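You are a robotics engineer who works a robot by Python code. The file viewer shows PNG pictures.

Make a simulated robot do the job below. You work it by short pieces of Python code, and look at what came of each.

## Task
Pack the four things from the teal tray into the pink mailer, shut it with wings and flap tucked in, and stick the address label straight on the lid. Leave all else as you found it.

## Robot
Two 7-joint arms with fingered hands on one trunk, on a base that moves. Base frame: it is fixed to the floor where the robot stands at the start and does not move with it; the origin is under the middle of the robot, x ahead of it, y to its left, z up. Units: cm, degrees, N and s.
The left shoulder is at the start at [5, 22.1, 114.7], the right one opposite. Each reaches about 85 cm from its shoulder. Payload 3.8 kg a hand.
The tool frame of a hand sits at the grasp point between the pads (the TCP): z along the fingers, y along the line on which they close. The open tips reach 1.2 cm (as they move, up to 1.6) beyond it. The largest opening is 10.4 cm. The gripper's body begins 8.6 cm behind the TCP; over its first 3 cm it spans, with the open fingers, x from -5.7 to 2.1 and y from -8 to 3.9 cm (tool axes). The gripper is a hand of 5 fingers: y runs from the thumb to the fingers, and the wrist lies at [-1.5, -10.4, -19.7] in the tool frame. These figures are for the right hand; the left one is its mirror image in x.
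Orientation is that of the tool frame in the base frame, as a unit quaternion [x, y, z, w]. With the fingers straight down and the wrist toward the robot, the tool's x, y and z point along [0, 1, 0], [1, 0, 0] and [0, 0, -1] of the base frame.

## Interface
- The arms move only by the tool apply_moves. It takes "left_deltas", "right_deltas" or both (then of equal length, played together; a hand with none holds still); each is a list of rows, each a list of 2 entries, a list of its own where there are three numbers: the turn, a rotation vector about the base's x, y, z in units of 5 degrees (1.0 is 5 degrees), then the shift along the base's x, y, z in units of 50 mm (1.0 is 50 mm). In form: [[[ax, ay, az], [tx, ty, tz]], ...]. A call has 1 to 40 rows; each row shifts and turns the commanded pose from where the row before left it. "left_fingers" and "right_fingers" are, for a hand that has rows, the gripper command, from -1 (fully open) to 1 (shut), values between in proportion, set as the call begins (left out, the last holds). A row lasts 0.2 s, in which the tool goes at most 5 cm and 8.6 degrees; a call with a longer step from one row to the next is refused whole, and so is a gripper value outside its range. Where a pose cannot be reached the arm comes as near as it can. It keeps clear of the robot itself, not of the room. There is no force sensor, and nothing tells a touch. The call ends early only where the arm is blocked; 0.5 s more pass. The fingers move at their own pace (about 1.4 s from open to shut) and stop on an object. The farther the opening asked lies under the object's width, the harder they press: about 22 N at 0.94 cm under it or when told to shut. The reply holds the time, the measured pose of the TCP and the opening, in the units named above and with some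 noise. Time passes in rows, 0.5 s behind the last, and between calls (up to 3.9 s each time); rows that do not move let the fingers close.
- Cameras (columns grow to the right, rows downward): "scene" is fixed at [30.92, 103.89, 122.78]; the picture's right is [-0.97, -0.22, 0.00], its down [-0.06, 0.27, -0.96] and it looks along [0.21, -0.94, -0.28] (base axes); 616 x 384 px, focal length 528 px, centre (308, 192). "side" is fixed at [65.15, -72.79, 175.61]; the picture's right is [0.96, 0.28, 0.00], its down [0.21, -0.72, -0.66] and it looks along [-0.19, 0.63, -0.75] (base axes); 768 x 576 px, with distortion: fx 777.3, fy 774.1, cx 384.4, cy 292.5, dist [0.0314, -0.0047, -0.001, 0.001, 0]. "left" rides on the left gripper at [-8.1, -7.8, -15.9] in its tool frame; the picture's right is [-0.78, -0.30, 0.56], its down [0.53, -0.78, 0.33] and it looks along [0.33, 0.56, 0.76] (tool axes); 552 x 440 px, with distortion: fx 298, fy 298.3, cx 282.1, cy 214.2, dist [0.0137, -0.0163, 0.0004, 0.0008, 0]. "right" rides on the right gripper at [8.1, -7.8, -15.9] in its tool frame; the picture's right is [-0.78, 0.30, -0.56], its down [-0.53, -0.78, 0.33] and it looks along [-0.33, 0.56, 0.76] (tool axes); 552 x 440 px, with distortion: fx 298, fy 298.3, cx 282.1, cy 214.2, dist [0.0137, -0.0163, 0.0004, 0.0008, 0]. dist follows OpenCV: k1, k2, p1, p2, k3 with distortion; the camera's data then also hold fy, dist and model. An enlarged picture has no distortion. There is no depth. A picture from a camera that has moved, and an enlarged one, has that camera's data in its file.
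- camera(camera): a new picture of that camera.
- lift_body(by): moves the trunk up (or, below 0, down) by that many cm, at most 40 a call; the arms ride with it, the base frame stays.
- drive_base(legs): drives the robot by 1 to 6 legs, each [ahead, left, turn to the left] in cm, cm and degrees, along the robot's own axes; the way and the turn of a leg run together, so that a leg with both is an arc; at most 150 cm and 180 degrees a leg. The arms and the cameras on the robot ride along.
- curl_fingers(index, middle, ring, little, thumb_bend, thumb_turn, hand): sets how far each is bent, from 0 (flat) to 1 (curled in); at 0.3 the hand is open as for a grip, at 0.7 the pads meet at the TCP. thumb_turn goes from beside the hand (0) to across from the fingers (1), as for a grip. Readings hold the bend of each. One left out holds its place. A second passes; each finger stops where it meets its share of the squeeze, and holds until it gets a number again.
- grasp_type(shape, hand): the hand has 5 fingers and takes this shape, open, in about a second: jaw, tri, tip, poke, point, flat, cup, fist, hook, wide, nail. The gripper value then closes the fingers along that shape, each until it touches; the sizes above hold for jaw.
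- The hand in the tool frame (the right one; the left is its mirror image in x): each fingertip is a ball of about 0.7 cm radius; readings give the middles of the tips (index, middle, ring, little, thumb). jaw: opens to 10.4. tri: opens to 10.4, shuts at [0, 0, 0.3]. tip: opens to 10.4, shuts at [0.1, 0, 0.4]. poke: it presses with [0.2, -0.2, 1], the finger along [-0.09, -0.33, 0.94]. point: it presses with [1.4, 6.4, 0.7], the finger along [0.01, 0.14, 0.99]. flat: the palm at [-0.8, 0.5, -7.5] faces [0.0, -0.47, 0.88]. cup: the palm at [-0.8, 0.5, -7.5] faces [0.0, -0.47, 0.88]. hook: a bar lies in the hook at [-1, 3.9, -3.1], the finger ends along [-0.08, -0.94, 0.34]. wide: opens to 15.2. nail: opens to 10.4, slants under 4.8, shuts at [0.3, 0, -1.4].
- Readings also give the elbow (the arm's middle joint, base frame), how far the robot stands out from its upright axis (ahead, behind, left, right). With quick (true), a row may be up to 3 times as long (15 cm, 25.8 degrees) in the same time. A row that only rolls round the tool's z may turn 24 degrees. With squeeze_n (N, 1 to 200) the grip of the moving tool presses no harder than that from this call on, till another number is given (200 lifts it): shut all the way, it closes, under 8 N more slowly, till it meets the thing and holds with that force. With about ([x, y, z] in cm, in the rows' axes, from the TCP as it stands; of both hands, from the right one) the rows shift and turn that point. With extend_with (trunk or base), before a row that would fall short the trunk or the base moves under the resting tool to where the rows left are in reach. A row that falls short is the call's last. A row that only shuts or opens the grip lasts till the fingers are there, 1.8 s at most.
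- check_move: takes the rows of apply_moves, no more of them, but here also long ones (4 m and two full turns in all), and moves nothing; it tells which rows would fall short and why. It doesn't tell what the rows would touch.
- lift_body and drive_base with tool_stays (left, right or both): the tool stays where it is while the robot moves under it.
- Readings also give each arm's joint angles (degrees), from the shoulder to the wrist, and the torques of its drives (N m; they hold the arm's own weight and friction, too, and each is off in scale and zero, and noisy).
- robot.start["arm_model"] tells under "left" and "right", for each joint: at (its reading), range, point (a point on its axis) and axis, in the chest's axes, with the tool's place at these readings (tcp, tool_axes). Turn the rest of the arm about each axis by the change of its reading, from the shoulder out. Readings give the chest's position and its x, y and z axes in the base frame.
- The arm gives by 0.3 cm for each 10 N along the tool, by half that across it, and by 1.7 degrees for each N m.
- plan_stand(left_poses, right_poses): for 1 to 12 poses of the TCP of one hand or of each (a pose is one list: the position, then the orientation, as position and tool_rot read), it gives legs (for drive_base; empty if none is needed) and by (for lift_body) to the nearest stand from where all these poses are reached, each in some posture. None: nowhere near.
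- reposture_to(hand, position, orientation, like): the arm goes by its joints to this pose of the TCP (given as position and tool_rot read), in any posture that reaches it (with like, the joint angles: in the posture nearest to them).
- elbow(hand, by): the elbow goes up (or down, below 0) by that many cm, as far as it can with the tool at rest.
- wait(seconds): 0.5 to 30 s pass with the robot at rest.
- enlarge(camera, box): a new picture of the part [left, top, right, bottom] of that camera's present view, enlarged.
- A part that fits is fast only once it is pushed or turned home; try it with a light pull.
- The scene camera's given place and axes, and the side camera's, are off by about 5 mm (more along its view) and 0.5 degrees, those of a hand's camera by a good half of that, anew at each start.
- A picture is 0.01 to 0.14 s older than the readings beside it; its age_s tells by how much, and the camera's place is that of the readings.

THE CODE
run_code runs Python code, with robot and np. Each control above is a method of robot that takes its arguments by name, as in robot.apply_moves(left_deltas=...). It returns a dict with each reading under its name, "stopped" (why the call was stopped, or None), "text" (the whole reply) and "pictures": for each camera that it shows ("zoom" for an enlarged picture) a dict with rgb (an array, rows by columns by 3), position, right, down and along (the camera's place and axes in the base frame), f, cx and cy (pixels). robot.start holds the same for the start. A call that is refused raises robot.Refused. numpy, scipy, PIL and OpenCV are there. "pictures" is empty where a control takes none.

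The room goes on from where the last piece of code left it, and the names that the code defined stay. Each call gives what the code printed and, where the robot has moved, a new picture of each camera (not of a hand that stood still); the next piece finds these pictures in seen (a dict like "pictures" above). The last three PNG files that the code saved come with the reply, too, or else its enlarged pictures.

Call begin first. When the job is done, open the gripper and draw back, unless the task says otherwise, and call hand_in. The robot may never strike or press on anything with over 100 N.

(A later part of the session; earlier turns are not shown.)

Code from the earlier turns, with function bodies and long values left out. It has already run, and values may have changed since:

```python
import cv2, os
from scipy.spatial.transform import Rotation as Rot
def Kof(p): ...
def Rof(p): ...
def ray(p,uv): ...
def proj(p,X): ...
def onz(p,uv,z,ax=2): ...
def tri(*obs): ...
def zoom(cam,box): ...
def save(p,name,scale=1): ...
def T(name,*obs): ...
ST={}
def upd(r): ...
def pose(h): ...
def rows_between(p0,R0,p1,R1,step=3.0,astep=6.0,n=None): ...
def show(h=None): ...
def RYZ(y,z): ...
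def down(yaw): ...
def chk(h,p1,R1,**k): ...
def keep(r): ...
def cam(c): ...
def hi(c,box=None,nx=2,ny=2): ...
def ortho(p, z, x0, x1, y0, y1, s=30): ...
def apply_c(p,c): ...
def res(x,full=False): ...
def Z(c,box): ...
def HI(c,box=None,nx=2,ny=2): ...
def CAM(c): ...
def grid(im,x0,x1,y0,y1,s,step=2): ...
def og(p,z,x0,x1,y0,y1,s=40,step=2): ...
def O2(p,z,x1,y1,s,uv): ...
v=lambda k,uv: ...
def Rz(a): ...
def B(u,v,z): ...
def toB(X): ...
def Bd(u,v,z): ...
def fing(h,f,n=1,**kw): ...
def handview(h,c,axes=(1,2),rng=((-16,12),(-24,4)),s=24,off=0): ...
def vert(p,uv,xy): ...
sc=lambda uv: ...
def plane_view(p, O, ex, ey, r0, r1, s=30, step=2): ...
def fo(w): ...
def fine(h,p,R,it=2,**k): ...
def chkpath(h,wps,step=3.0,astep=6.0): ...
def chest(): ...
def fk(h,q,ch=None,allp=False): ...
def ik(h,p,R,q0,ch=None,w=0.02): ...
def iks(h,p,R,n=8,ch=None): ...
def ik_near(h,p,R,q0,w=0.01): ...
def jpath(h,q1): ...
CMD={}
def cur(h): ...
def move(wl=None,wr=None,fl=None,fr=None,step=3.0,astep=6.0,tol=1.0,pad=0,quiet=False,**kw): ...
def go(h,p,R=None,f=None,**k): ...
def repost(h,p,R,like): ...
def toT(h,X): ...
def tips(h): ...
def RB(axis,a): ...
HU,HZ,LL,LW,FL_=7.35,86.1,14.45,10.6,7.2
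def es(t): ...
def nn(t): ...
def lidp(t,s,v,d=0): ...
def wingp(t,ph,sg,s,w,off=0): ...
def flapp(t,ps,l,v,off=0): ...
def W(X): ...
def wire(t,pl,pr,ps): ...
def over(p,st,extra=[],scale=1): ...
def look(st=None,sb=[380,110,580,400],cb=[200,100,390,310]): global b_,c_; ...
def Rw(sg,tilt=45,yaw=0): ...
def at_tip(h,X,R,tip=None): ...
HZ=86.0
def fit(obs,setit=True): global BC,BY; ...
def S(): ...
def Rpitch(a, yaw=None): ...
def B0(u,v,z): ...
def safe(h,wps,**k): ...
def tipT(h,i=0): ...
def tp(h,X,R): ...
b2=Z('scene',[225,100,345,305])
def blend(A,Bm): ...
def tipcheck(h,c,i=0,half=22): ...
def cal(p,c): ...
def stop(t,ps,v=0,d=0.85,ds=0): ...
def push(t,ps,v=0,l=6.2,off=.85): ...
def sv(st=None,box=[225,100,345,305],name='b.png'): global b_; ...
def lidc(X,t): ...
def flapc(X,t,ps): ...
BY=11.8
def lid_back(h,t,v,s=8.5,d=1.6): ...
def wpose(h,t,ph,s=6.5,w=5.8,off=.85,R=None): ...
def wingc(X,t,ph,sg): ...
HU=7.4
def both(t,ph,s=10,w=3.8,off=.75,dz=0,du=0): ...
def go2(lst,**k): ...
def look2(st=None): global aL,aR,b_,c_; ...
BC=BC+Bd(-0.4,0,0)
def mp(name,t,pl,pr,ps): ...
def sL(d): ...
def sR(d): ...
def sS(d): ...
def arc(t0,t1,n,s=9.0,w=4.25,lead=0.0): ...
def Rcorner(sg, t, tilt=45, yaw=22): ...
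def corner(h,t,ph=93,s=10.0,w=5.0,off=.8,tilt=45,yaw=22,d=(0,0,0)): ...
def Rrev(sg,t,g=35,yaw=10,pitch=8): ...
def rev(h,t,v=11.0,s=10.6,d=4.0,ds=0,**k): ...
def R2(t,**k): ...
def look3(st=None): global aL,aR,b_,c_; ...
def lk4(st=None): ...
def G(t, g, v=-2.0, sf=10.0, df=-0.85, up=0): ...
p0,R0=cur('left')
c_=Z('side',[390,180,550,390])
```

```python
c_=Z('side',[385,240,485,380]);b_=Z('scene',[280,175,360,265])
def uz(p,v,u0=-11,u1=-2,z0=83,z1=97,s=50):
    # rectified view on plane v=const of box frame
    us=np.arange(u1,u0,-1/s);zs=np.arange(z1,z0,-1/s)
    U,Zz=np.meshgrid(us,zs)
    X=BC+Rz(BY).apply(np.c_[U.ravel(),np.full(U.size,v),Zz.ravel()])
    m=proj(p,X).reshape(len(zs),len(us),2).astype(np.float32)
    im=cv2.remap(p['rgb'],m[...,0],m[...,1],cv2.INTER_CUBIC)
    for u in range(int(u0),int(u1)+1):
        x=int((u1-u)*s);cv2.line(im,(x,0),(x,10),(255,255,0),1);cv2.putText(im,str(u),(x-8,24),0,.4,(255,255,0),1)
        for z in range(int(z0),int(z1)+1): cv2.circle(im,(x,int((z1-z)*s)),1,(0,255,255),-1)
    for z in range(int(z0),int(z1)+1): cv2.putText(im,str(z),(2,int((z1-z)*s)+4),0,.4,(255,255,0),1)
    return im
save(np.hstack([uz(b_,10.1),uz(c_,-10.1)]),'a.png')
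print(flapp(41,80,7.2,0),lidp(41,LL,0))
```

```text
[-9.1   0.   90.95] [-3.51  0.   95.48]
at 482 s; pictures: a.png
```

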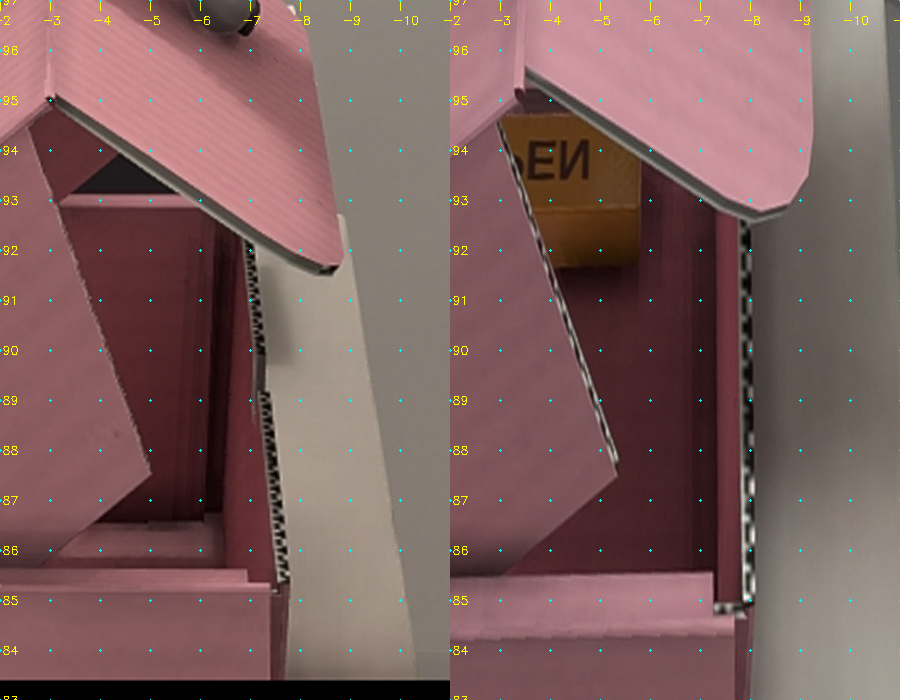

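```python
def G2(t,g,v=-2.0,sf=10.5,up=0,du=0):
    p,R=G(t,g,v=v,sf=sf,up=up)
    return (p+Bd(0.63+du,0,-0.1),R)
print(G2(40,39)[0],cur('right')[0])
upd(robot.curl_fingers(thumb_bend=0.505,hand='right'))
print(ST['right_fingertips'],ST['right_grip_width'])
move(wr=[G2(38,43),G2(35,50)],step=0.4,astep=2.5)
print([np.round(toB(x),2) for x in tips('right')])
def lk5():
    global c_,b_,b2
    c_=Z('side',[385,260,485,390]);b_=Z('scene',[280,185,360,275]);b2=Z('scene',[225,170,365,305])
    save(np.hstack([uz(b_,10.1,z0=82,z1=96),uz(c_,-10.1,z0=82,z1=96)]),'a.png');save(b2,'b.png',1.5)
lk5()
```

```text
[52.85  4.19 93.75] [52.85  4.19 93.78]
[[0.76, 3.21, 0.41], [-1.33, 3.36, 0.45], [-2.74, 3.61, 0.0], [-4.21, 3.77, -1.17], [-0.03, -3.49, 0.33]] 5.29
right at [51.95  3.89 92.14] B [-3.98 -2.09 92.14] err [-0.31 -0.17  0.07] 0.5 deg w 5.36
[array([-0.42, -1.48, 92.64]), array([-0.39, -3.13, 92.66]), array([-0.48, -4.82, 93.06]), array([-0.62, -6.28, 94.24]), array([-7.14, -2.1 , 91.05])]
at 485 s; pictures: scene, right, side, a.png, b.png
```

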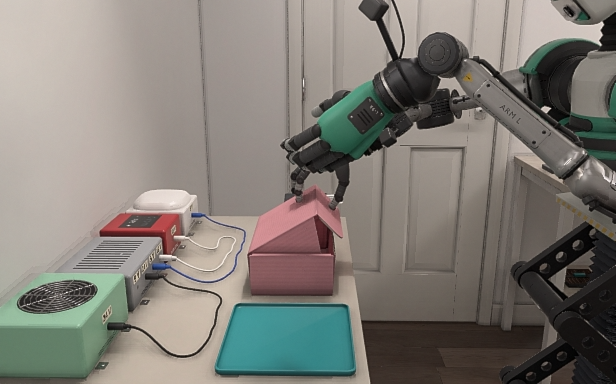

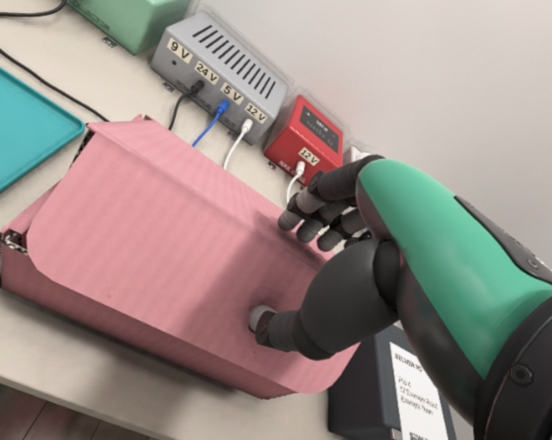

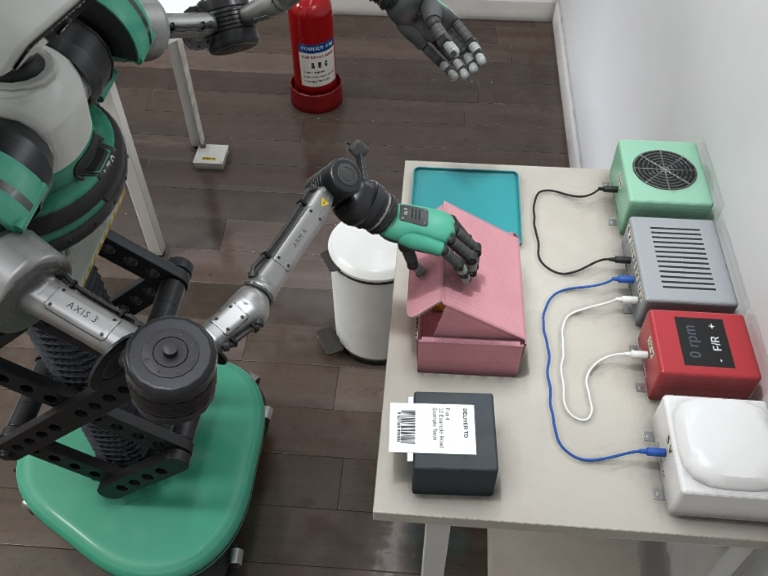

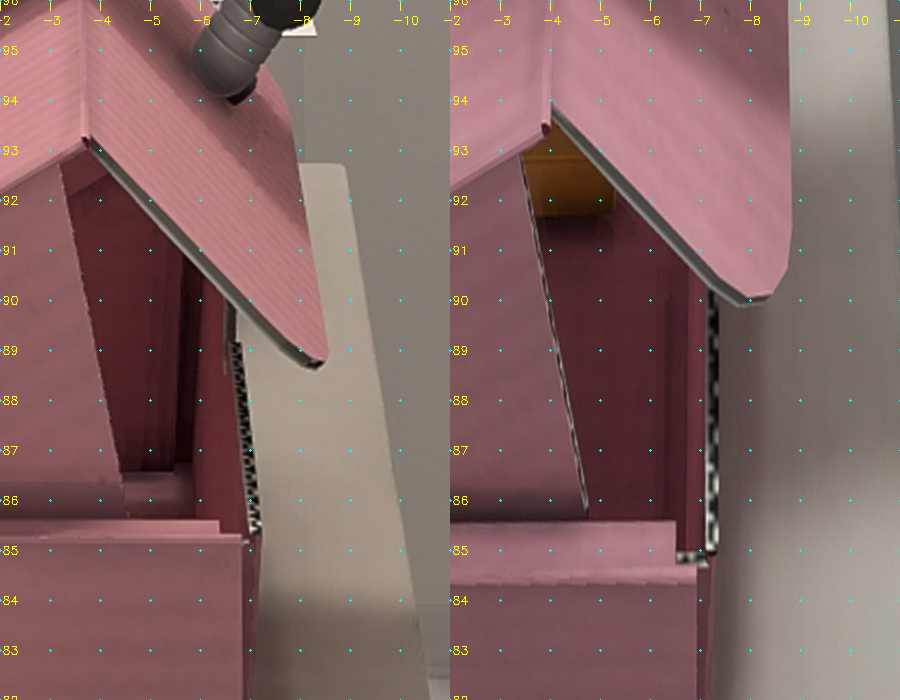

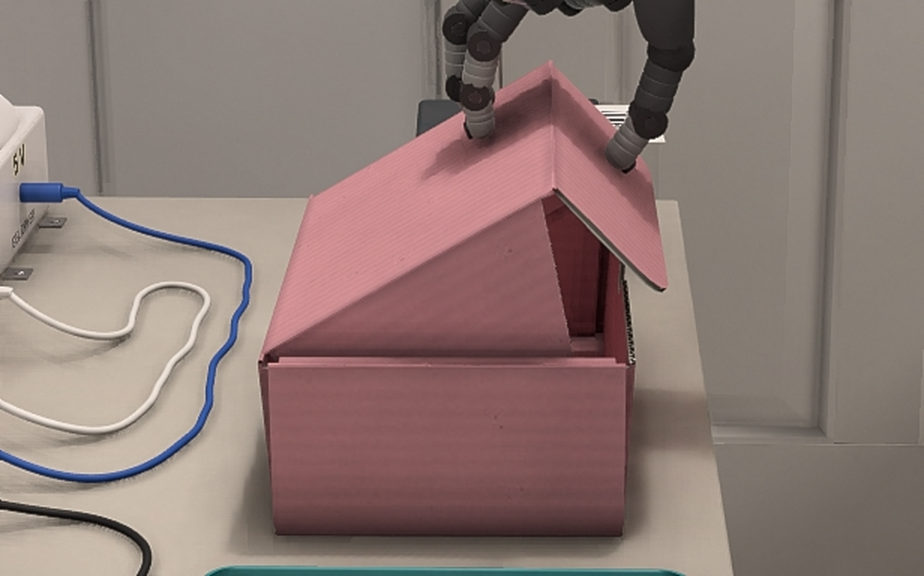

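```python
BC=BC+Bd(0.63,0,0)
p0,R0=cur('right')
move(wr=[(p0+Bd(-0.8,0,1.5),R0),(p0+Bd(-0.5,0,6),R0)],step=0.8)
lk5()
def BS(u=9.3,v=3.0,z=84.2,tilt=5,yaw=0):
    R=Rz(BY+yaw)*Rot.from_euler('y',-tilt,degrees=True)*RYZ([0,-1,0],[0,0,-1])
    return (B(u,v,z),R)
p,R=BS()
print(R.apply([1,0,0]),R.apply([0,0,1]))
print(robot.plan_stand(left_poses=[list(p)+list(R.as_quat()),list(p+[0,0,10])+list(R.as_quat())],right_poses=[list(G2(30,60)[0])+list(G2(30,60)[1].as_quat())])['text'])
print(robot.start['arm_model']['left'])
```

```text
right at [51.52  3.82 98.  ] B [-5.05 -2.06 98.  ] err [-0.25 -0.12 -0.07] 0.4 deg w 4.97
[0.97 0.22 0.09] [ 0.08  0.02 -1.  ]
legs: [[22.5, 0.0, 0.0]]
by: 0.0
{'at': [71.46, 43.94, -39.85, 136.11, 57.33, -115.17, 64.95], 'range': [[-66.0, 170.0], [-23.0, 147.0], [-147.0, 147.0], [2.0, 144.0], [-164.0, 164.0], [-115.0, 115.0], [-172.0, 172.0]], 'point': [[3.97, 15.21, 0.02], [3.97, 22.11, 0.02], [9.95, 28.19, -1.98], [25.88, 41.01, -4.92], [28.37, 32.84, 1.86], [27.69, 14.56, 14.6], [31.59, 14.56, 10.72]], 'axis': [[0.0, -1.0, 0.0], [0.3178, 0.0, 0.9482], [-0.6827, -0.694, 0.2288], [0.3015, -0.5528, -0.7769], [0.0306, 0.82, -0.5716], [-0.6394, -0.4235, -0.6417], [-0.7083, -0.0002, 0.7059]], 'slides': [False, False, False, False, False, False, False], 'tcp': [40.81, 13.06, -3.45], 'tool_axes': [[-0.0002, 1.0, 0.0], [0.99, 0.0002, 0.1409], [0.1409, 0.0001, -0.99]]}
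at 487 s; pictures: scene, right, side, a.png, b.png
```

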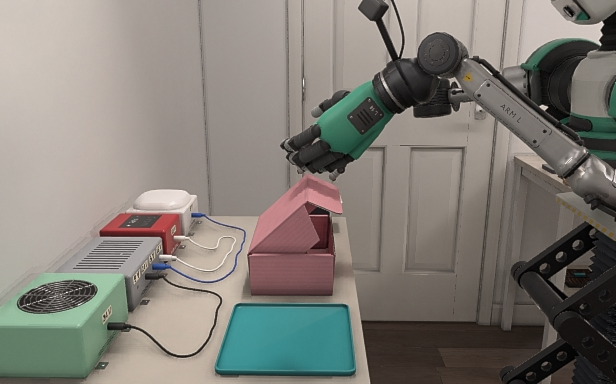

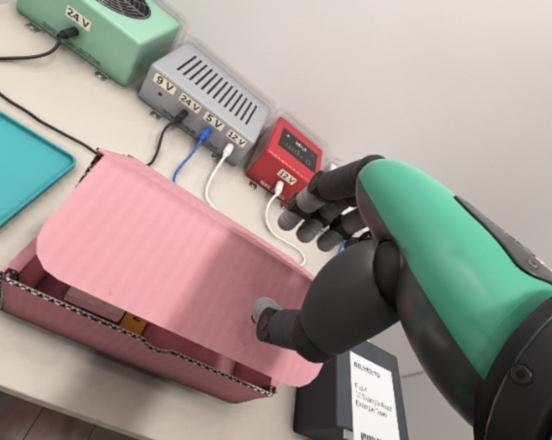

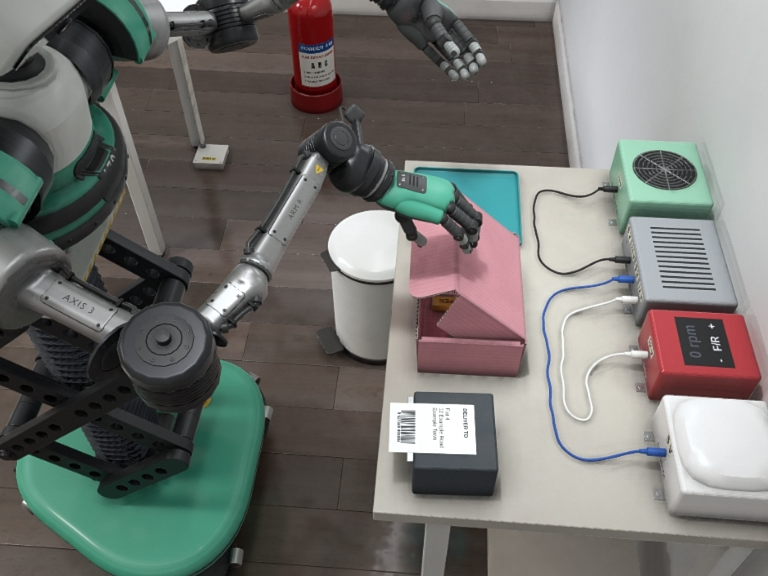

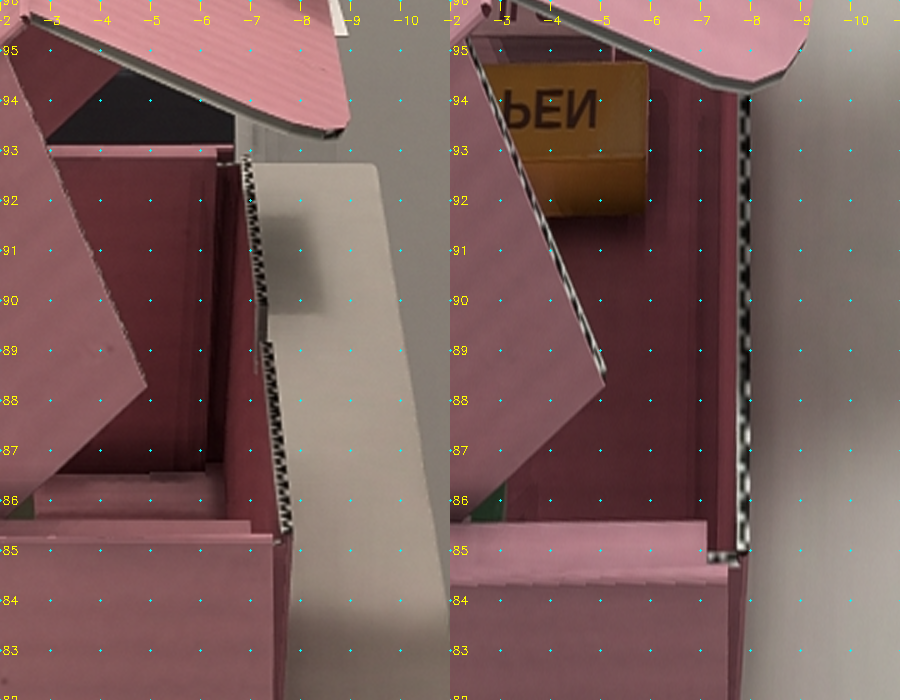

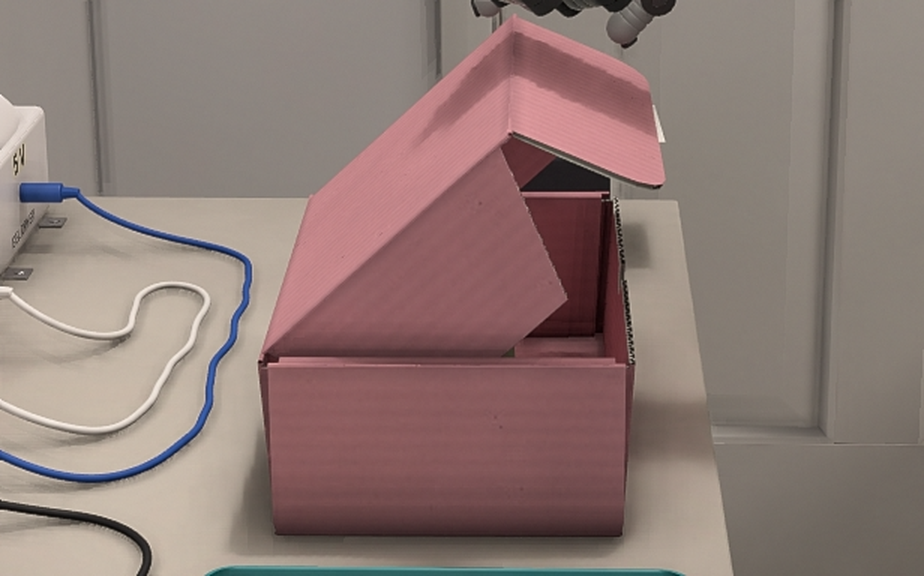

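```python
p0,R0=cur('right')
safe('right',[(p0+Bd(-2,-6,8),R0)])
r=upd(robot.drive_base(legs=[[12,0,0]],tool_stays='both'))
print(r['text'][:900]);CMD.clear()
show()
pL,RL=pose('left')
pb,Rb=BS()
wl=[(B(6,20,108),Rb),(pb+[0,0,22],Rb),(pb+Bd(1,0,10),Rb),(pb+Bd(1,0,0),Rb)]
chkpath('left',wl)
```

```text
4 every row is in reach
right at [ 50.98  -2.47 105.95] B [ -6.97  -8.08 105.95] err [-0.18 -0.12 -0.12] 0.4 deg w 4.97
t: 491.8
left_position: [48.47, 29.9, 110.81]
left_tool_rot: [0.032, 0.794, -0.401, 0.455]
left_grip_width: 5.69
left_shape: jaw
left_bend: [0.48, 0.48, 0.48, 0.48, 0.48, 1.0]
left_fingertips: [[-0.63, 3.54, 0.36], [1.15, 3.49, 0.38], [2.84, 3.56, 0.13], [4.22, 3.81, -1.18], [-0.02, -3.66, 0.37]]
left_joint angles: [17.4, 63.2, 14.6, 133.4, 68.2, -73.0, 130.6]
left_joint torques: [8.54, 9.52, 5.42, 0.93, -0.37, 0.85, -0.13]
left_elbow: [4.48, 46.28, 102.59]
right_position: [50.91, -2.44, 106.1]
right_tool_rot: [0.617, 0.776, 0.1, 0.081]
right_grip_width: 4.97
right_shape: fingers
right_bend: [0.48, 0.48, 0.48, 0.48, 0.5, 1.0]
right_fingertips: [[0.65, 3.62, 0.39], [-1.05, 3.6, 0.41], [-2.74, 3.61, 0.0], [-4.21, 3.77, -1.17], [0.14, -2.95, 0.15]]
right_joint angles: [91.1, 46.6, -66.4, 135.3, 47.2, -98.4, 75.6]
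right_joint torques: [11.98, 1.45, 5.36, 0.84, -1.22, 0.14, -0.05]
right_elbow
left [ 48.47  29.9  110.81] y [ 0.42  0.68 -0.61] z [ 0.7  -0.67 -0.26] w 5.69 q [17.4, 63.2, 14.6, 133.4, 68.2, -73.0, 130.6] elb [4.48, 46.28, 102.59]
right [ 50.91  -2.44 106.1 ] y [0.94 0.22 0.26] z [ 0.25  0.06 -0.97] w 4.97 q [91.1, 46.6, -66.4, 135.3, 47.2, -98.4, 75.6] elb [39.51, -38.5, 112.94]
29 every row is in reach
at 492 s; pictures: scene, right, side
```

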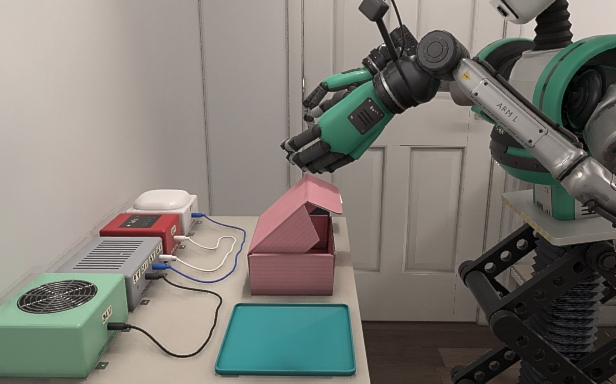

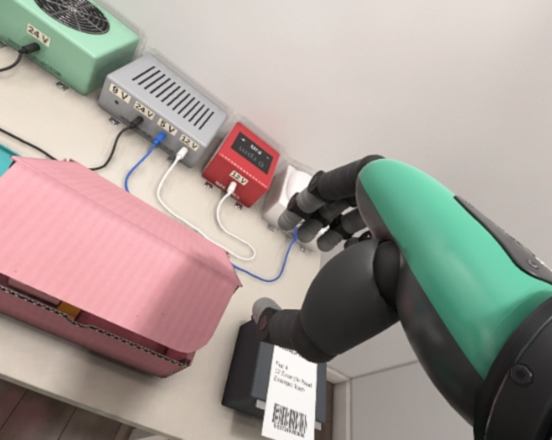

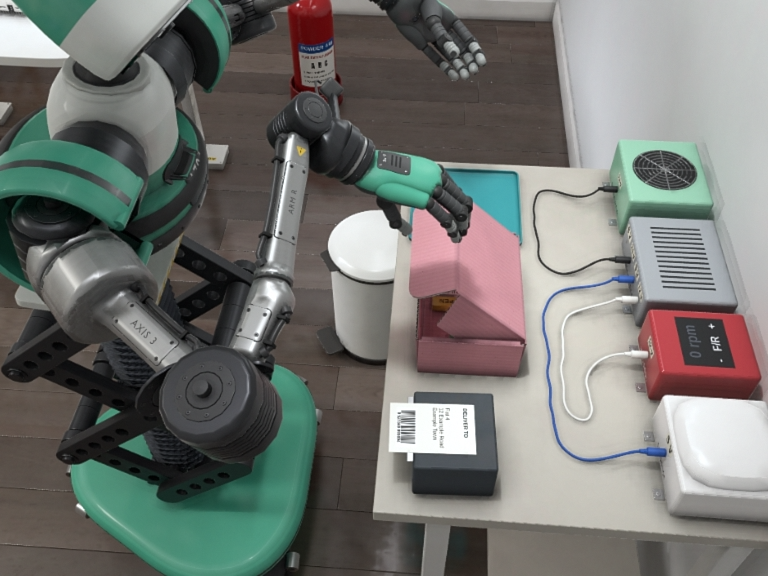

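```python
pb,Rb=BS(u=9.15,v=4.0,tilt=0,yaw=3)
wl=[(B(7,20,108),Rb),(pb+Bd(1.2,0,20),Rb),(pb+Bd(1.2,0,8),Rb)]
chkpath('left',wl+[(pb,Rb)])
move(wl=wl,fl=-1)
show()
print([np.round(toB(x),2) for x in tips('left')])
save(Z('scene',[195,100,375,305]),'b.png',1.5)
```

```text
28 every row is in reach
left at [65.05 13.14 92.25] B [10.22  4.01 92.25] err [-0.13 -0.02  0.05] 0.2 deg w 9.75
left [65.05 13.14 92.25] y [ 0.28 -0.96  0.  ] z [ 0.  0. -1.] w 9.75 q [76.8, 11.3, -43.7, 50.1, 78.0, -85.4, -59.0] elb [31.67, 28.41, 105.59]
right [ 50.99  -2.37 106.08] y [0.94 0.22 0.26] z [ 0.25  0.06 -0.97] w 4.97 q [91.0, 46.7, -66.5, 135.3, 47.1, -98.3, 75.6] elb [39.41, -38.78, 112.67]
[array([ 9.87, -1.82, 91.94]), array([11.76, -1.81, 91.86]), array([13.38, -1.81, 92.23]), array([14.77, -1.44, 94.28]), array([ 9.96, 10.  , 92.11])]
at 501 s; pictures: scene, left, side, b.png
```

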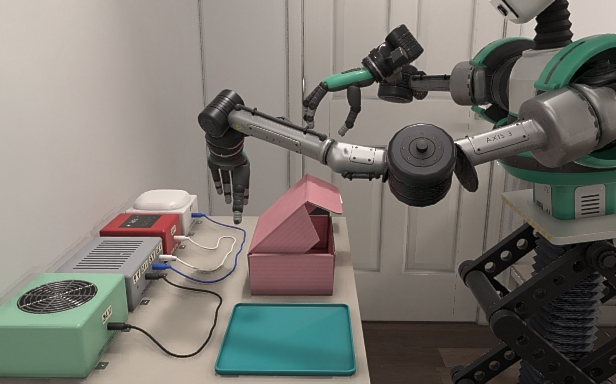

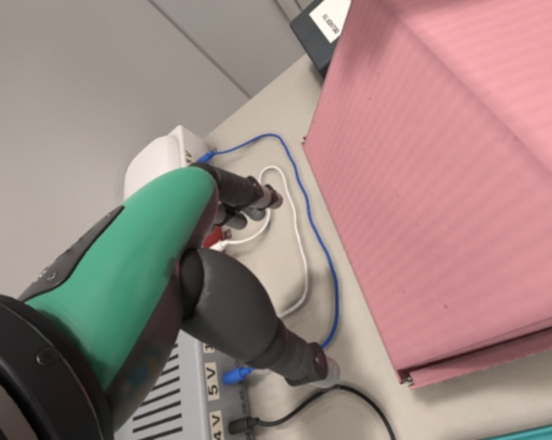

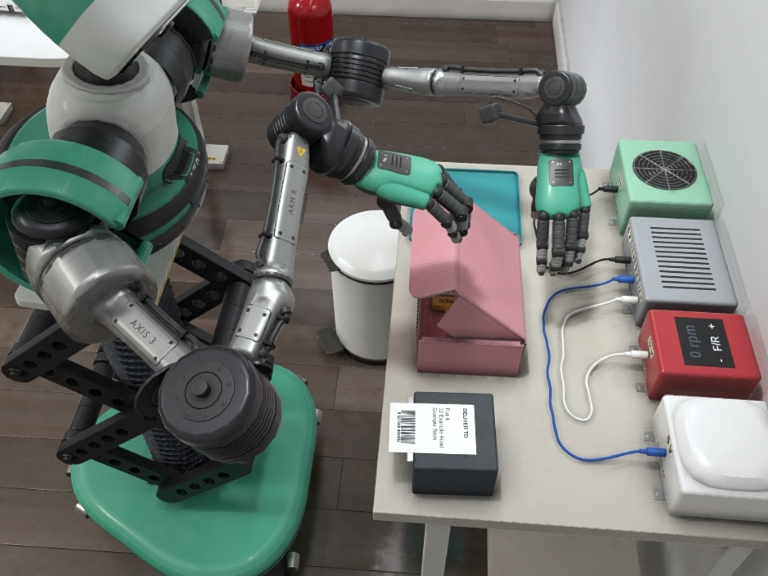

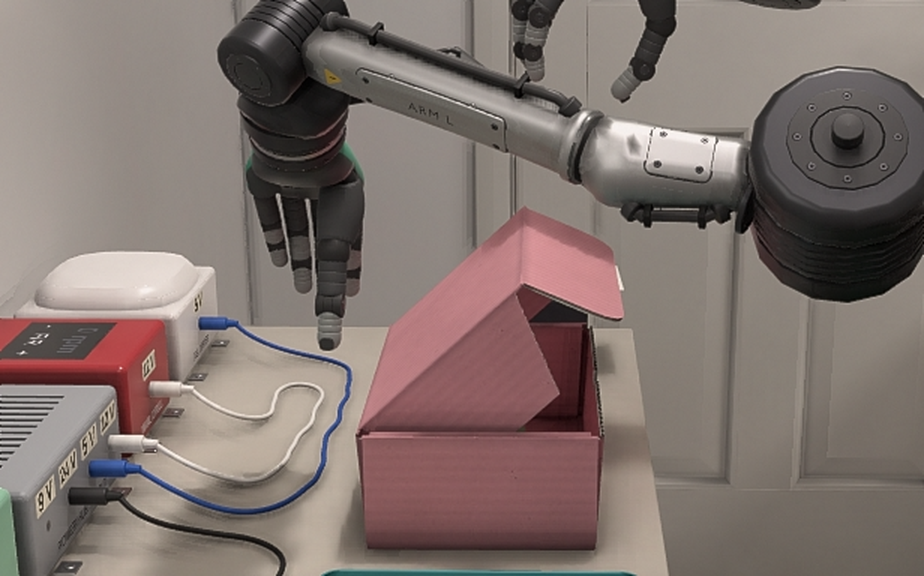

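```python
upd(robot.elbow(hand='left',by=6));CMD.pop('left',None)
safe('left',[(pb+Bd(0.8,0,0),Rb)],step=2)
show()
print([np.round(toB(x),2) for x in tips('left')])
b_=Z('scene',[215,200,295,290]);c_=Z('side',[480,230,580,380])
save(np.hstack([uz(b_,10.1,u0=3,u1=12,z0=80,z1=94),uz(c_,-2,u0=3,u1=12,z0=76,z1=90)]),'a.png')
aL=Z('left',[200,100,500,440]);save(over(aL,(43.5,89,89,67)),'c.png')
```

```text
3 every row is in reach
left at [64.69 13.2  84.16] B [ 9.88  4.15 84.16] err [-0.1   0.13 -0.04] 0.2 deg w 9.75
left [64.69 13.2  84.16] y [ 0.28 -0.96  0.  ] z [ 0. -0. -1.] w 9.75 q [84.9, 17.4, -82.9, 46.9, 112.3, -65.1, -66.0] elb [31.39, 30.5, 107.9]
right [ 51.01  -2.37 106.06] y [0.94 0.22 0.25] z [ 0.25  0.06 -0.97] w 4.97 q [91.0, 46.6, -66.5, 135.3, 47.1, -98.3, 75.6] elb [39.52, -38.81, 112.97]
[array([ 9.53, -1.69, 83.86]), array([11.42, -1.67, 83.79]), array([13.04, -1.67, 84.15]), array([14.43, -1.3 , 86.2 ]), array([ 9.62, 10.14, 84.01])]
at 509 s; pictures: scene, left, side, a.png, c.png
```

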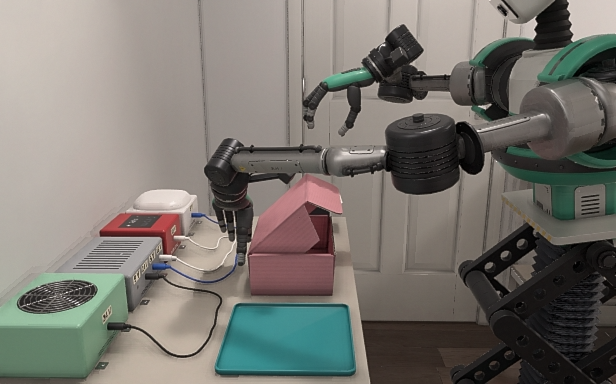

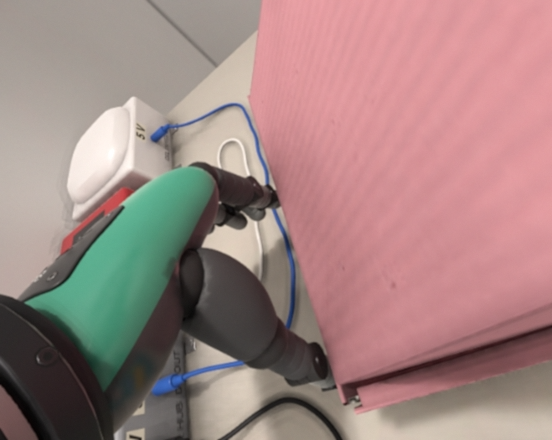

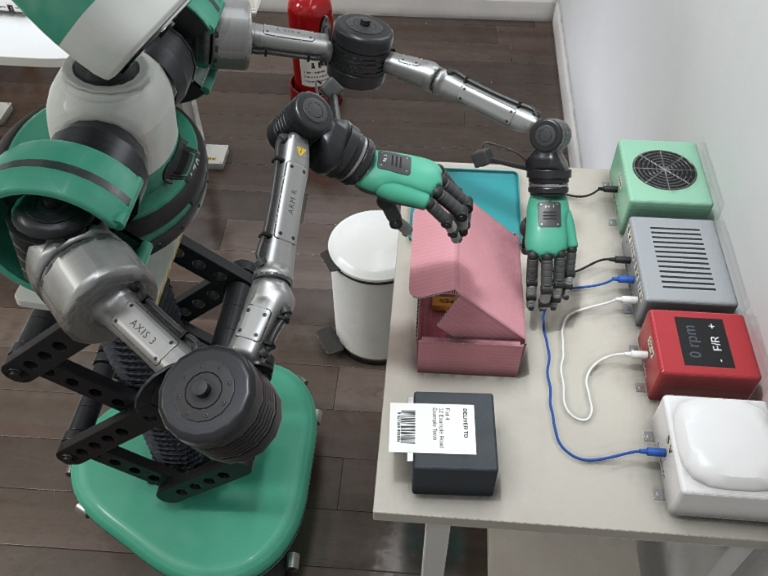

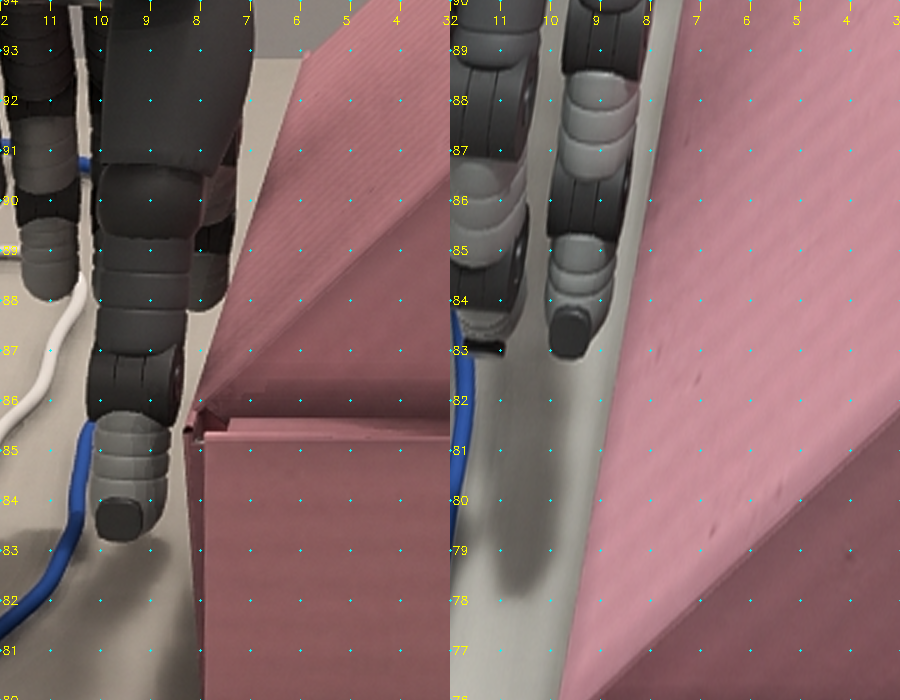

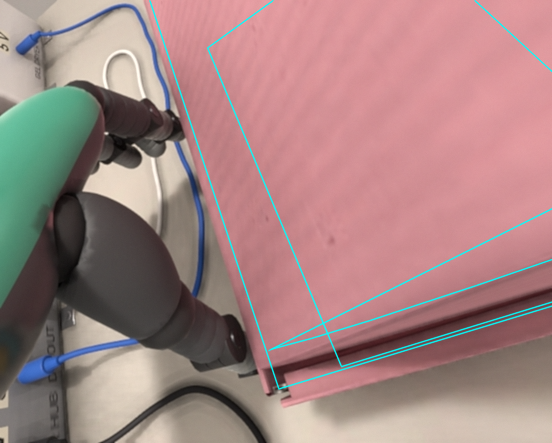

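```python
safe('left',[(pb+Bd(0.6,0,0),Rb)])
HH=np.array([7.95,0,85.9])
def Tp(t,ps,l=4.7,off=0.72,v=0.0):
    return flapp(t,ps,l,v,off)-np.array([HU,0,HZ])+HH
def Rg(pitch): return Rz(BY)*Rot.from_euler('y',-pitch,degrees=True)*RYZ([1,0,0],[0,0,-1])
TH=np.array([0.1,-3.05,0.17]);ERR=np.array([-0.2,-0.1,0.0])
def PT(X,pitch=27): 
    R=Rg(pitch);return (W(X)-R.apply(TH)-ERR,R)
for a in[(43.5,67),(38,73),(33,84),(31,92),(30.5,98),(24,100)]:
    p,R=PT(Tp(*a));f=toB(p+R.apply([0,3.6,.4]))
    print(a,Tp(*a),'finger clearance',-(f-HH)@nn(a[0])-.85,'tip',Tp(*a,l=7.1,off=0.15))
w=[PT(Tp(43.5,67,off=9)),PT(Tp(43.5,67,off=3)),PT(Tp(43.5,67,off=1.0))]
chkpath('right',w+[PT(Tp(*a)) for a in[(38,73),(33,84),(31,92),(30.5,98),(24,100)]])
safe('right',w,step=2)
print([np.round(toB(x),2) for x in tips('right')])
lk5()
```

```text
1 every row is in reach
left at [64.44 13.12 84.28] B [ 9.62  4.13 84.28] err [-0.16  0.1   0.08] 0.3 deg w 9.75
(43.5, 67) [-7.13  0.   94.63] finger clearance 1.446272901048876 tip [-9.1   0.   93.15]
(38, 73) [-7.7   0.   92.69] finger clearance 0.9293579405892977 tip [-9.34  0.   90.85]
(33, 84) [-7.69  0.   90.57] finger clearance 0.31338663600335115 tip [-8.75  0.   88.35]
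(31, 92) [-7.34  0.   89.58] finger clearance 0.05725388203090187 tip [-8.01  0.   87.21]
(30.5, 98) [-6.96  0.   89.17] finger clearance -0.009239490397718098 tip [-7.36  0.   86.73]
(24, 100) [-7.09  0.   87.39] finger clearance -0.49199213307091666 tip [-7.11  0.   84.92]
11 every row is in reach
6 every row is in reach
right at [51.72  5.82 96.39] B [-4.41 -0.16 96.39] err [ 0.   -0.12 -0.04] 0.3 deg w 4.92
[array([-1.  ,  0.5 , 97.68]), array([-1.01, -1.2 , 97.66]), array([-1.19, -2.89, 98.04]), array([-1.58, -4.36, 99.16]), array([-6.86, -0.04, 95.1 ])]
at 517 s; pictures: scene, right, side, a.png, b.png
```

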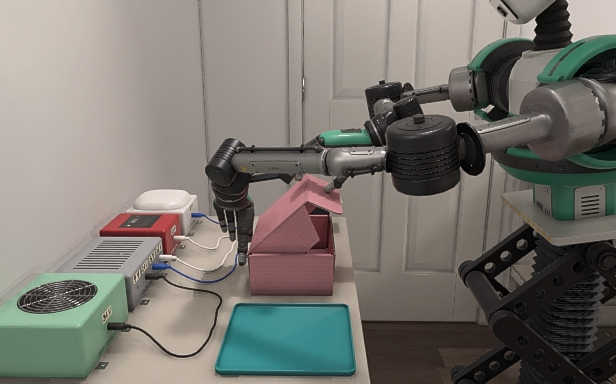

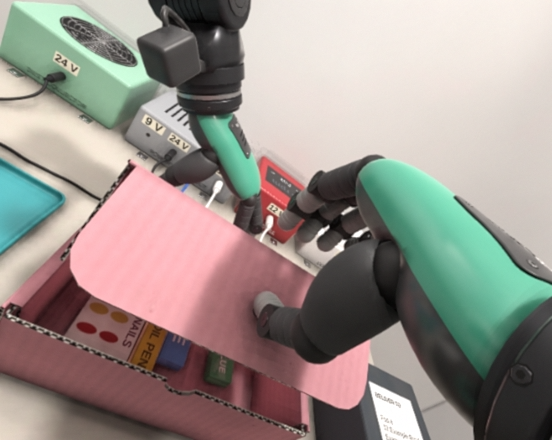

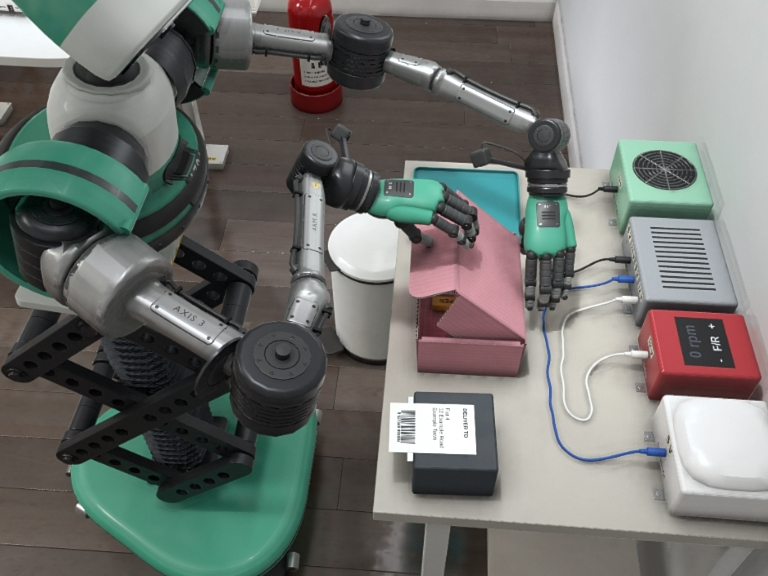

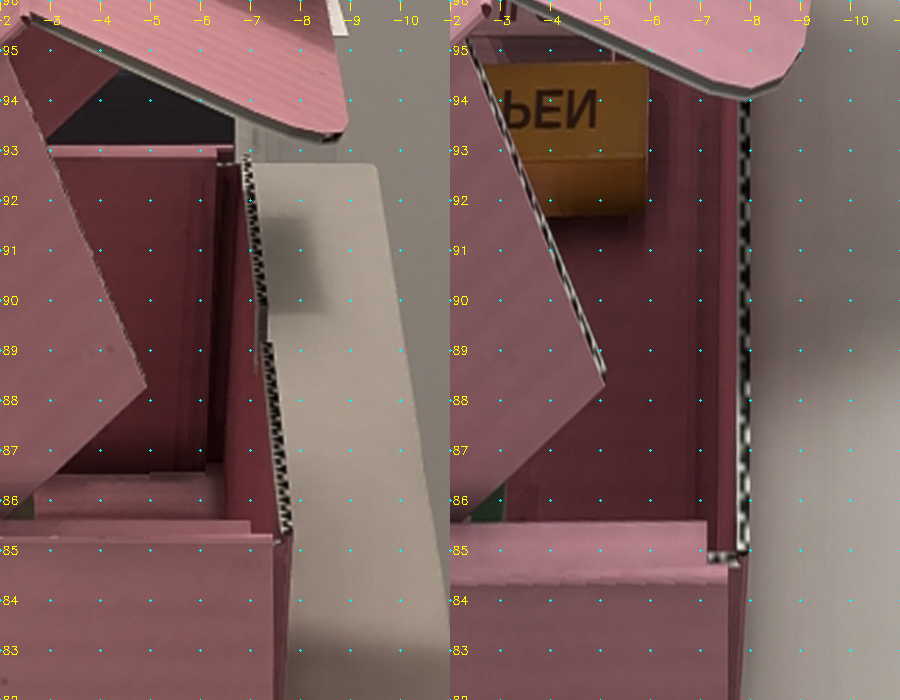

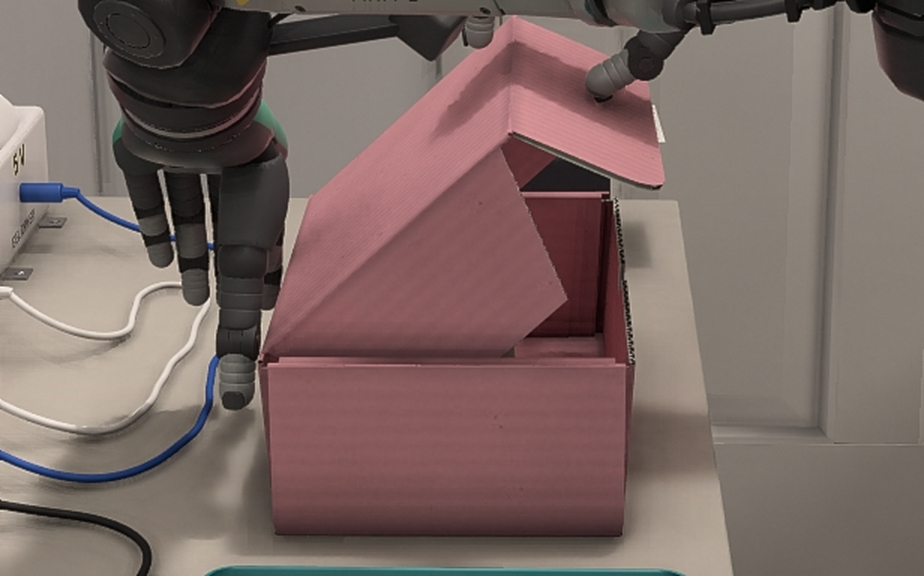

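```python
ERR=np.array([0,-0.1,0.0])
move(wr=[PT(Tp(*a)) for a in[(43,68),(38,73),(34,82),(32,90)]],step=0.5)
print([np.round(toB(x),2) for x in tips('right')],Tp(32,90),ST['right_fingertips'][4])
print([np.round(toB(x),2) for x in tips('left')])
lk5()
```

```text
right at [51.2   5.76 91.46] B [-4.93 -0.1  91.46] err [-0.16 -0.14 -0.03] 0.4 deg w 4.73
[array([-1.52,  0.56, 92.74]), array([-1.53, -1.14, 92.72]), array([-1.7 , -2.83, 93.1 ]), array([-2.08, -4.3 , 94.22]), array([-7.36,  0.09, 90.27])] [-7.41  0.   89.95] [0.2, -2.71, -0.03]
[array([ 9.26, -1.73, 84.  ]), array([11.15, -1.72, 83.92]), array([12.77, -1.72, 84.28]), array([14.17, -1.36, 86.33]), array([ 9.38, 10.09, 84.17])]
at 523 s; pictures: scene, right, left, side, a.png, b.png
```

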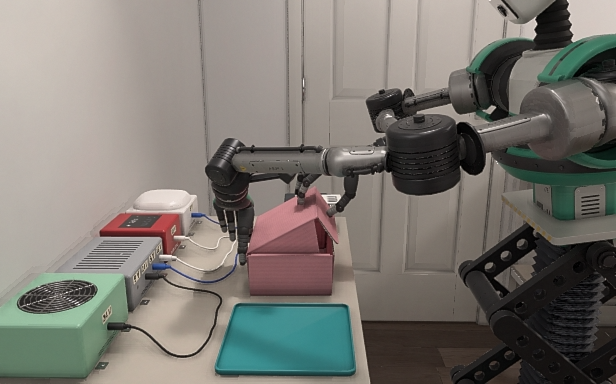

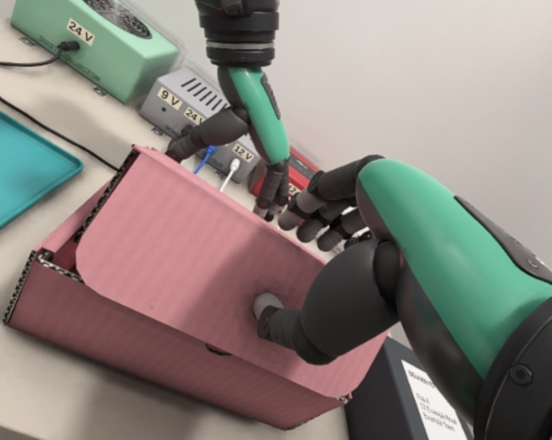

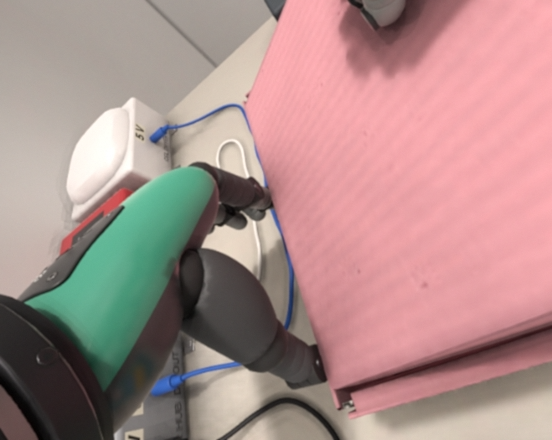

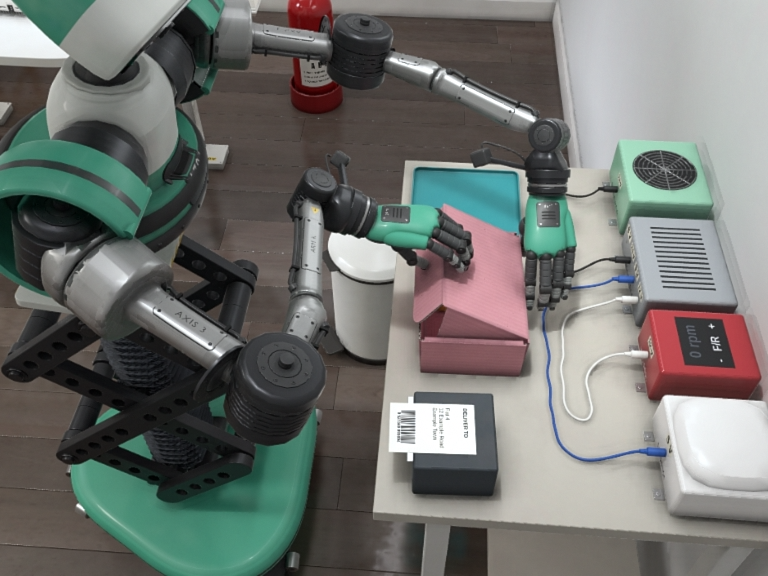

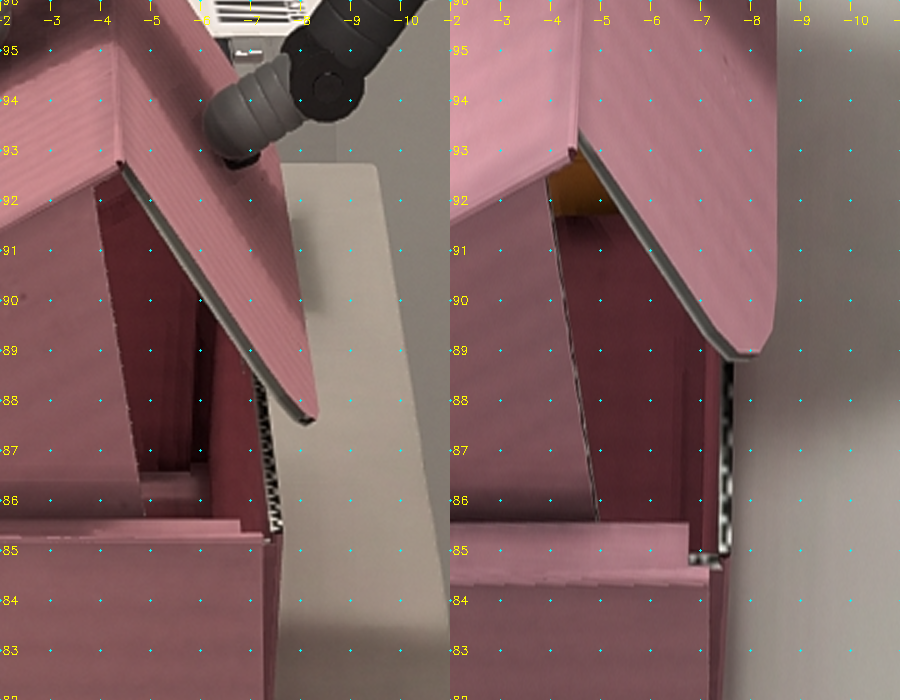

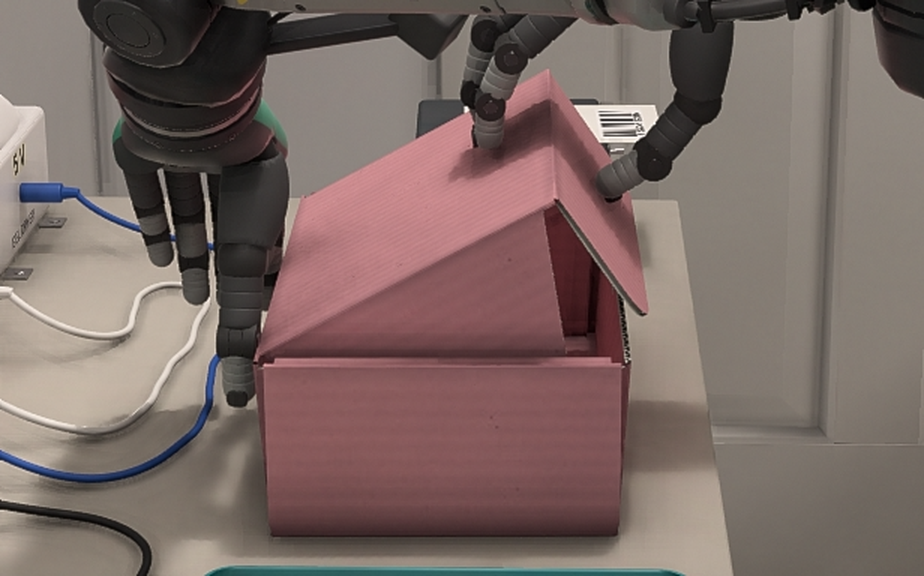

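```python
p0,R0=cur('right')
move(wr=[(p0+Bd(1.1,0,-0.1),R0)],step=0.4)
print([np.round(toB(x),2) for x in tips('right')],ST['right_fingertips'][4])
lk5()
```

```text
right at [52.21  6.01 91.41] B [-3.89 -0.08 91.41] err [-0.22 -0.13  0.02] 0.5 deg w 4.93
[array([-0.48,  0.58, 92.68]), array([-0.49, -1.12, 92.67]), array([-0.66, -2.81, 93.05]), array([-1.04, -4.27, 94.17]), array([-6.52,  0.03, 90.17])] [0.12, -2.91, -0.08]
at 528 s; pictures: scene, right, side, a.png, b.png
```

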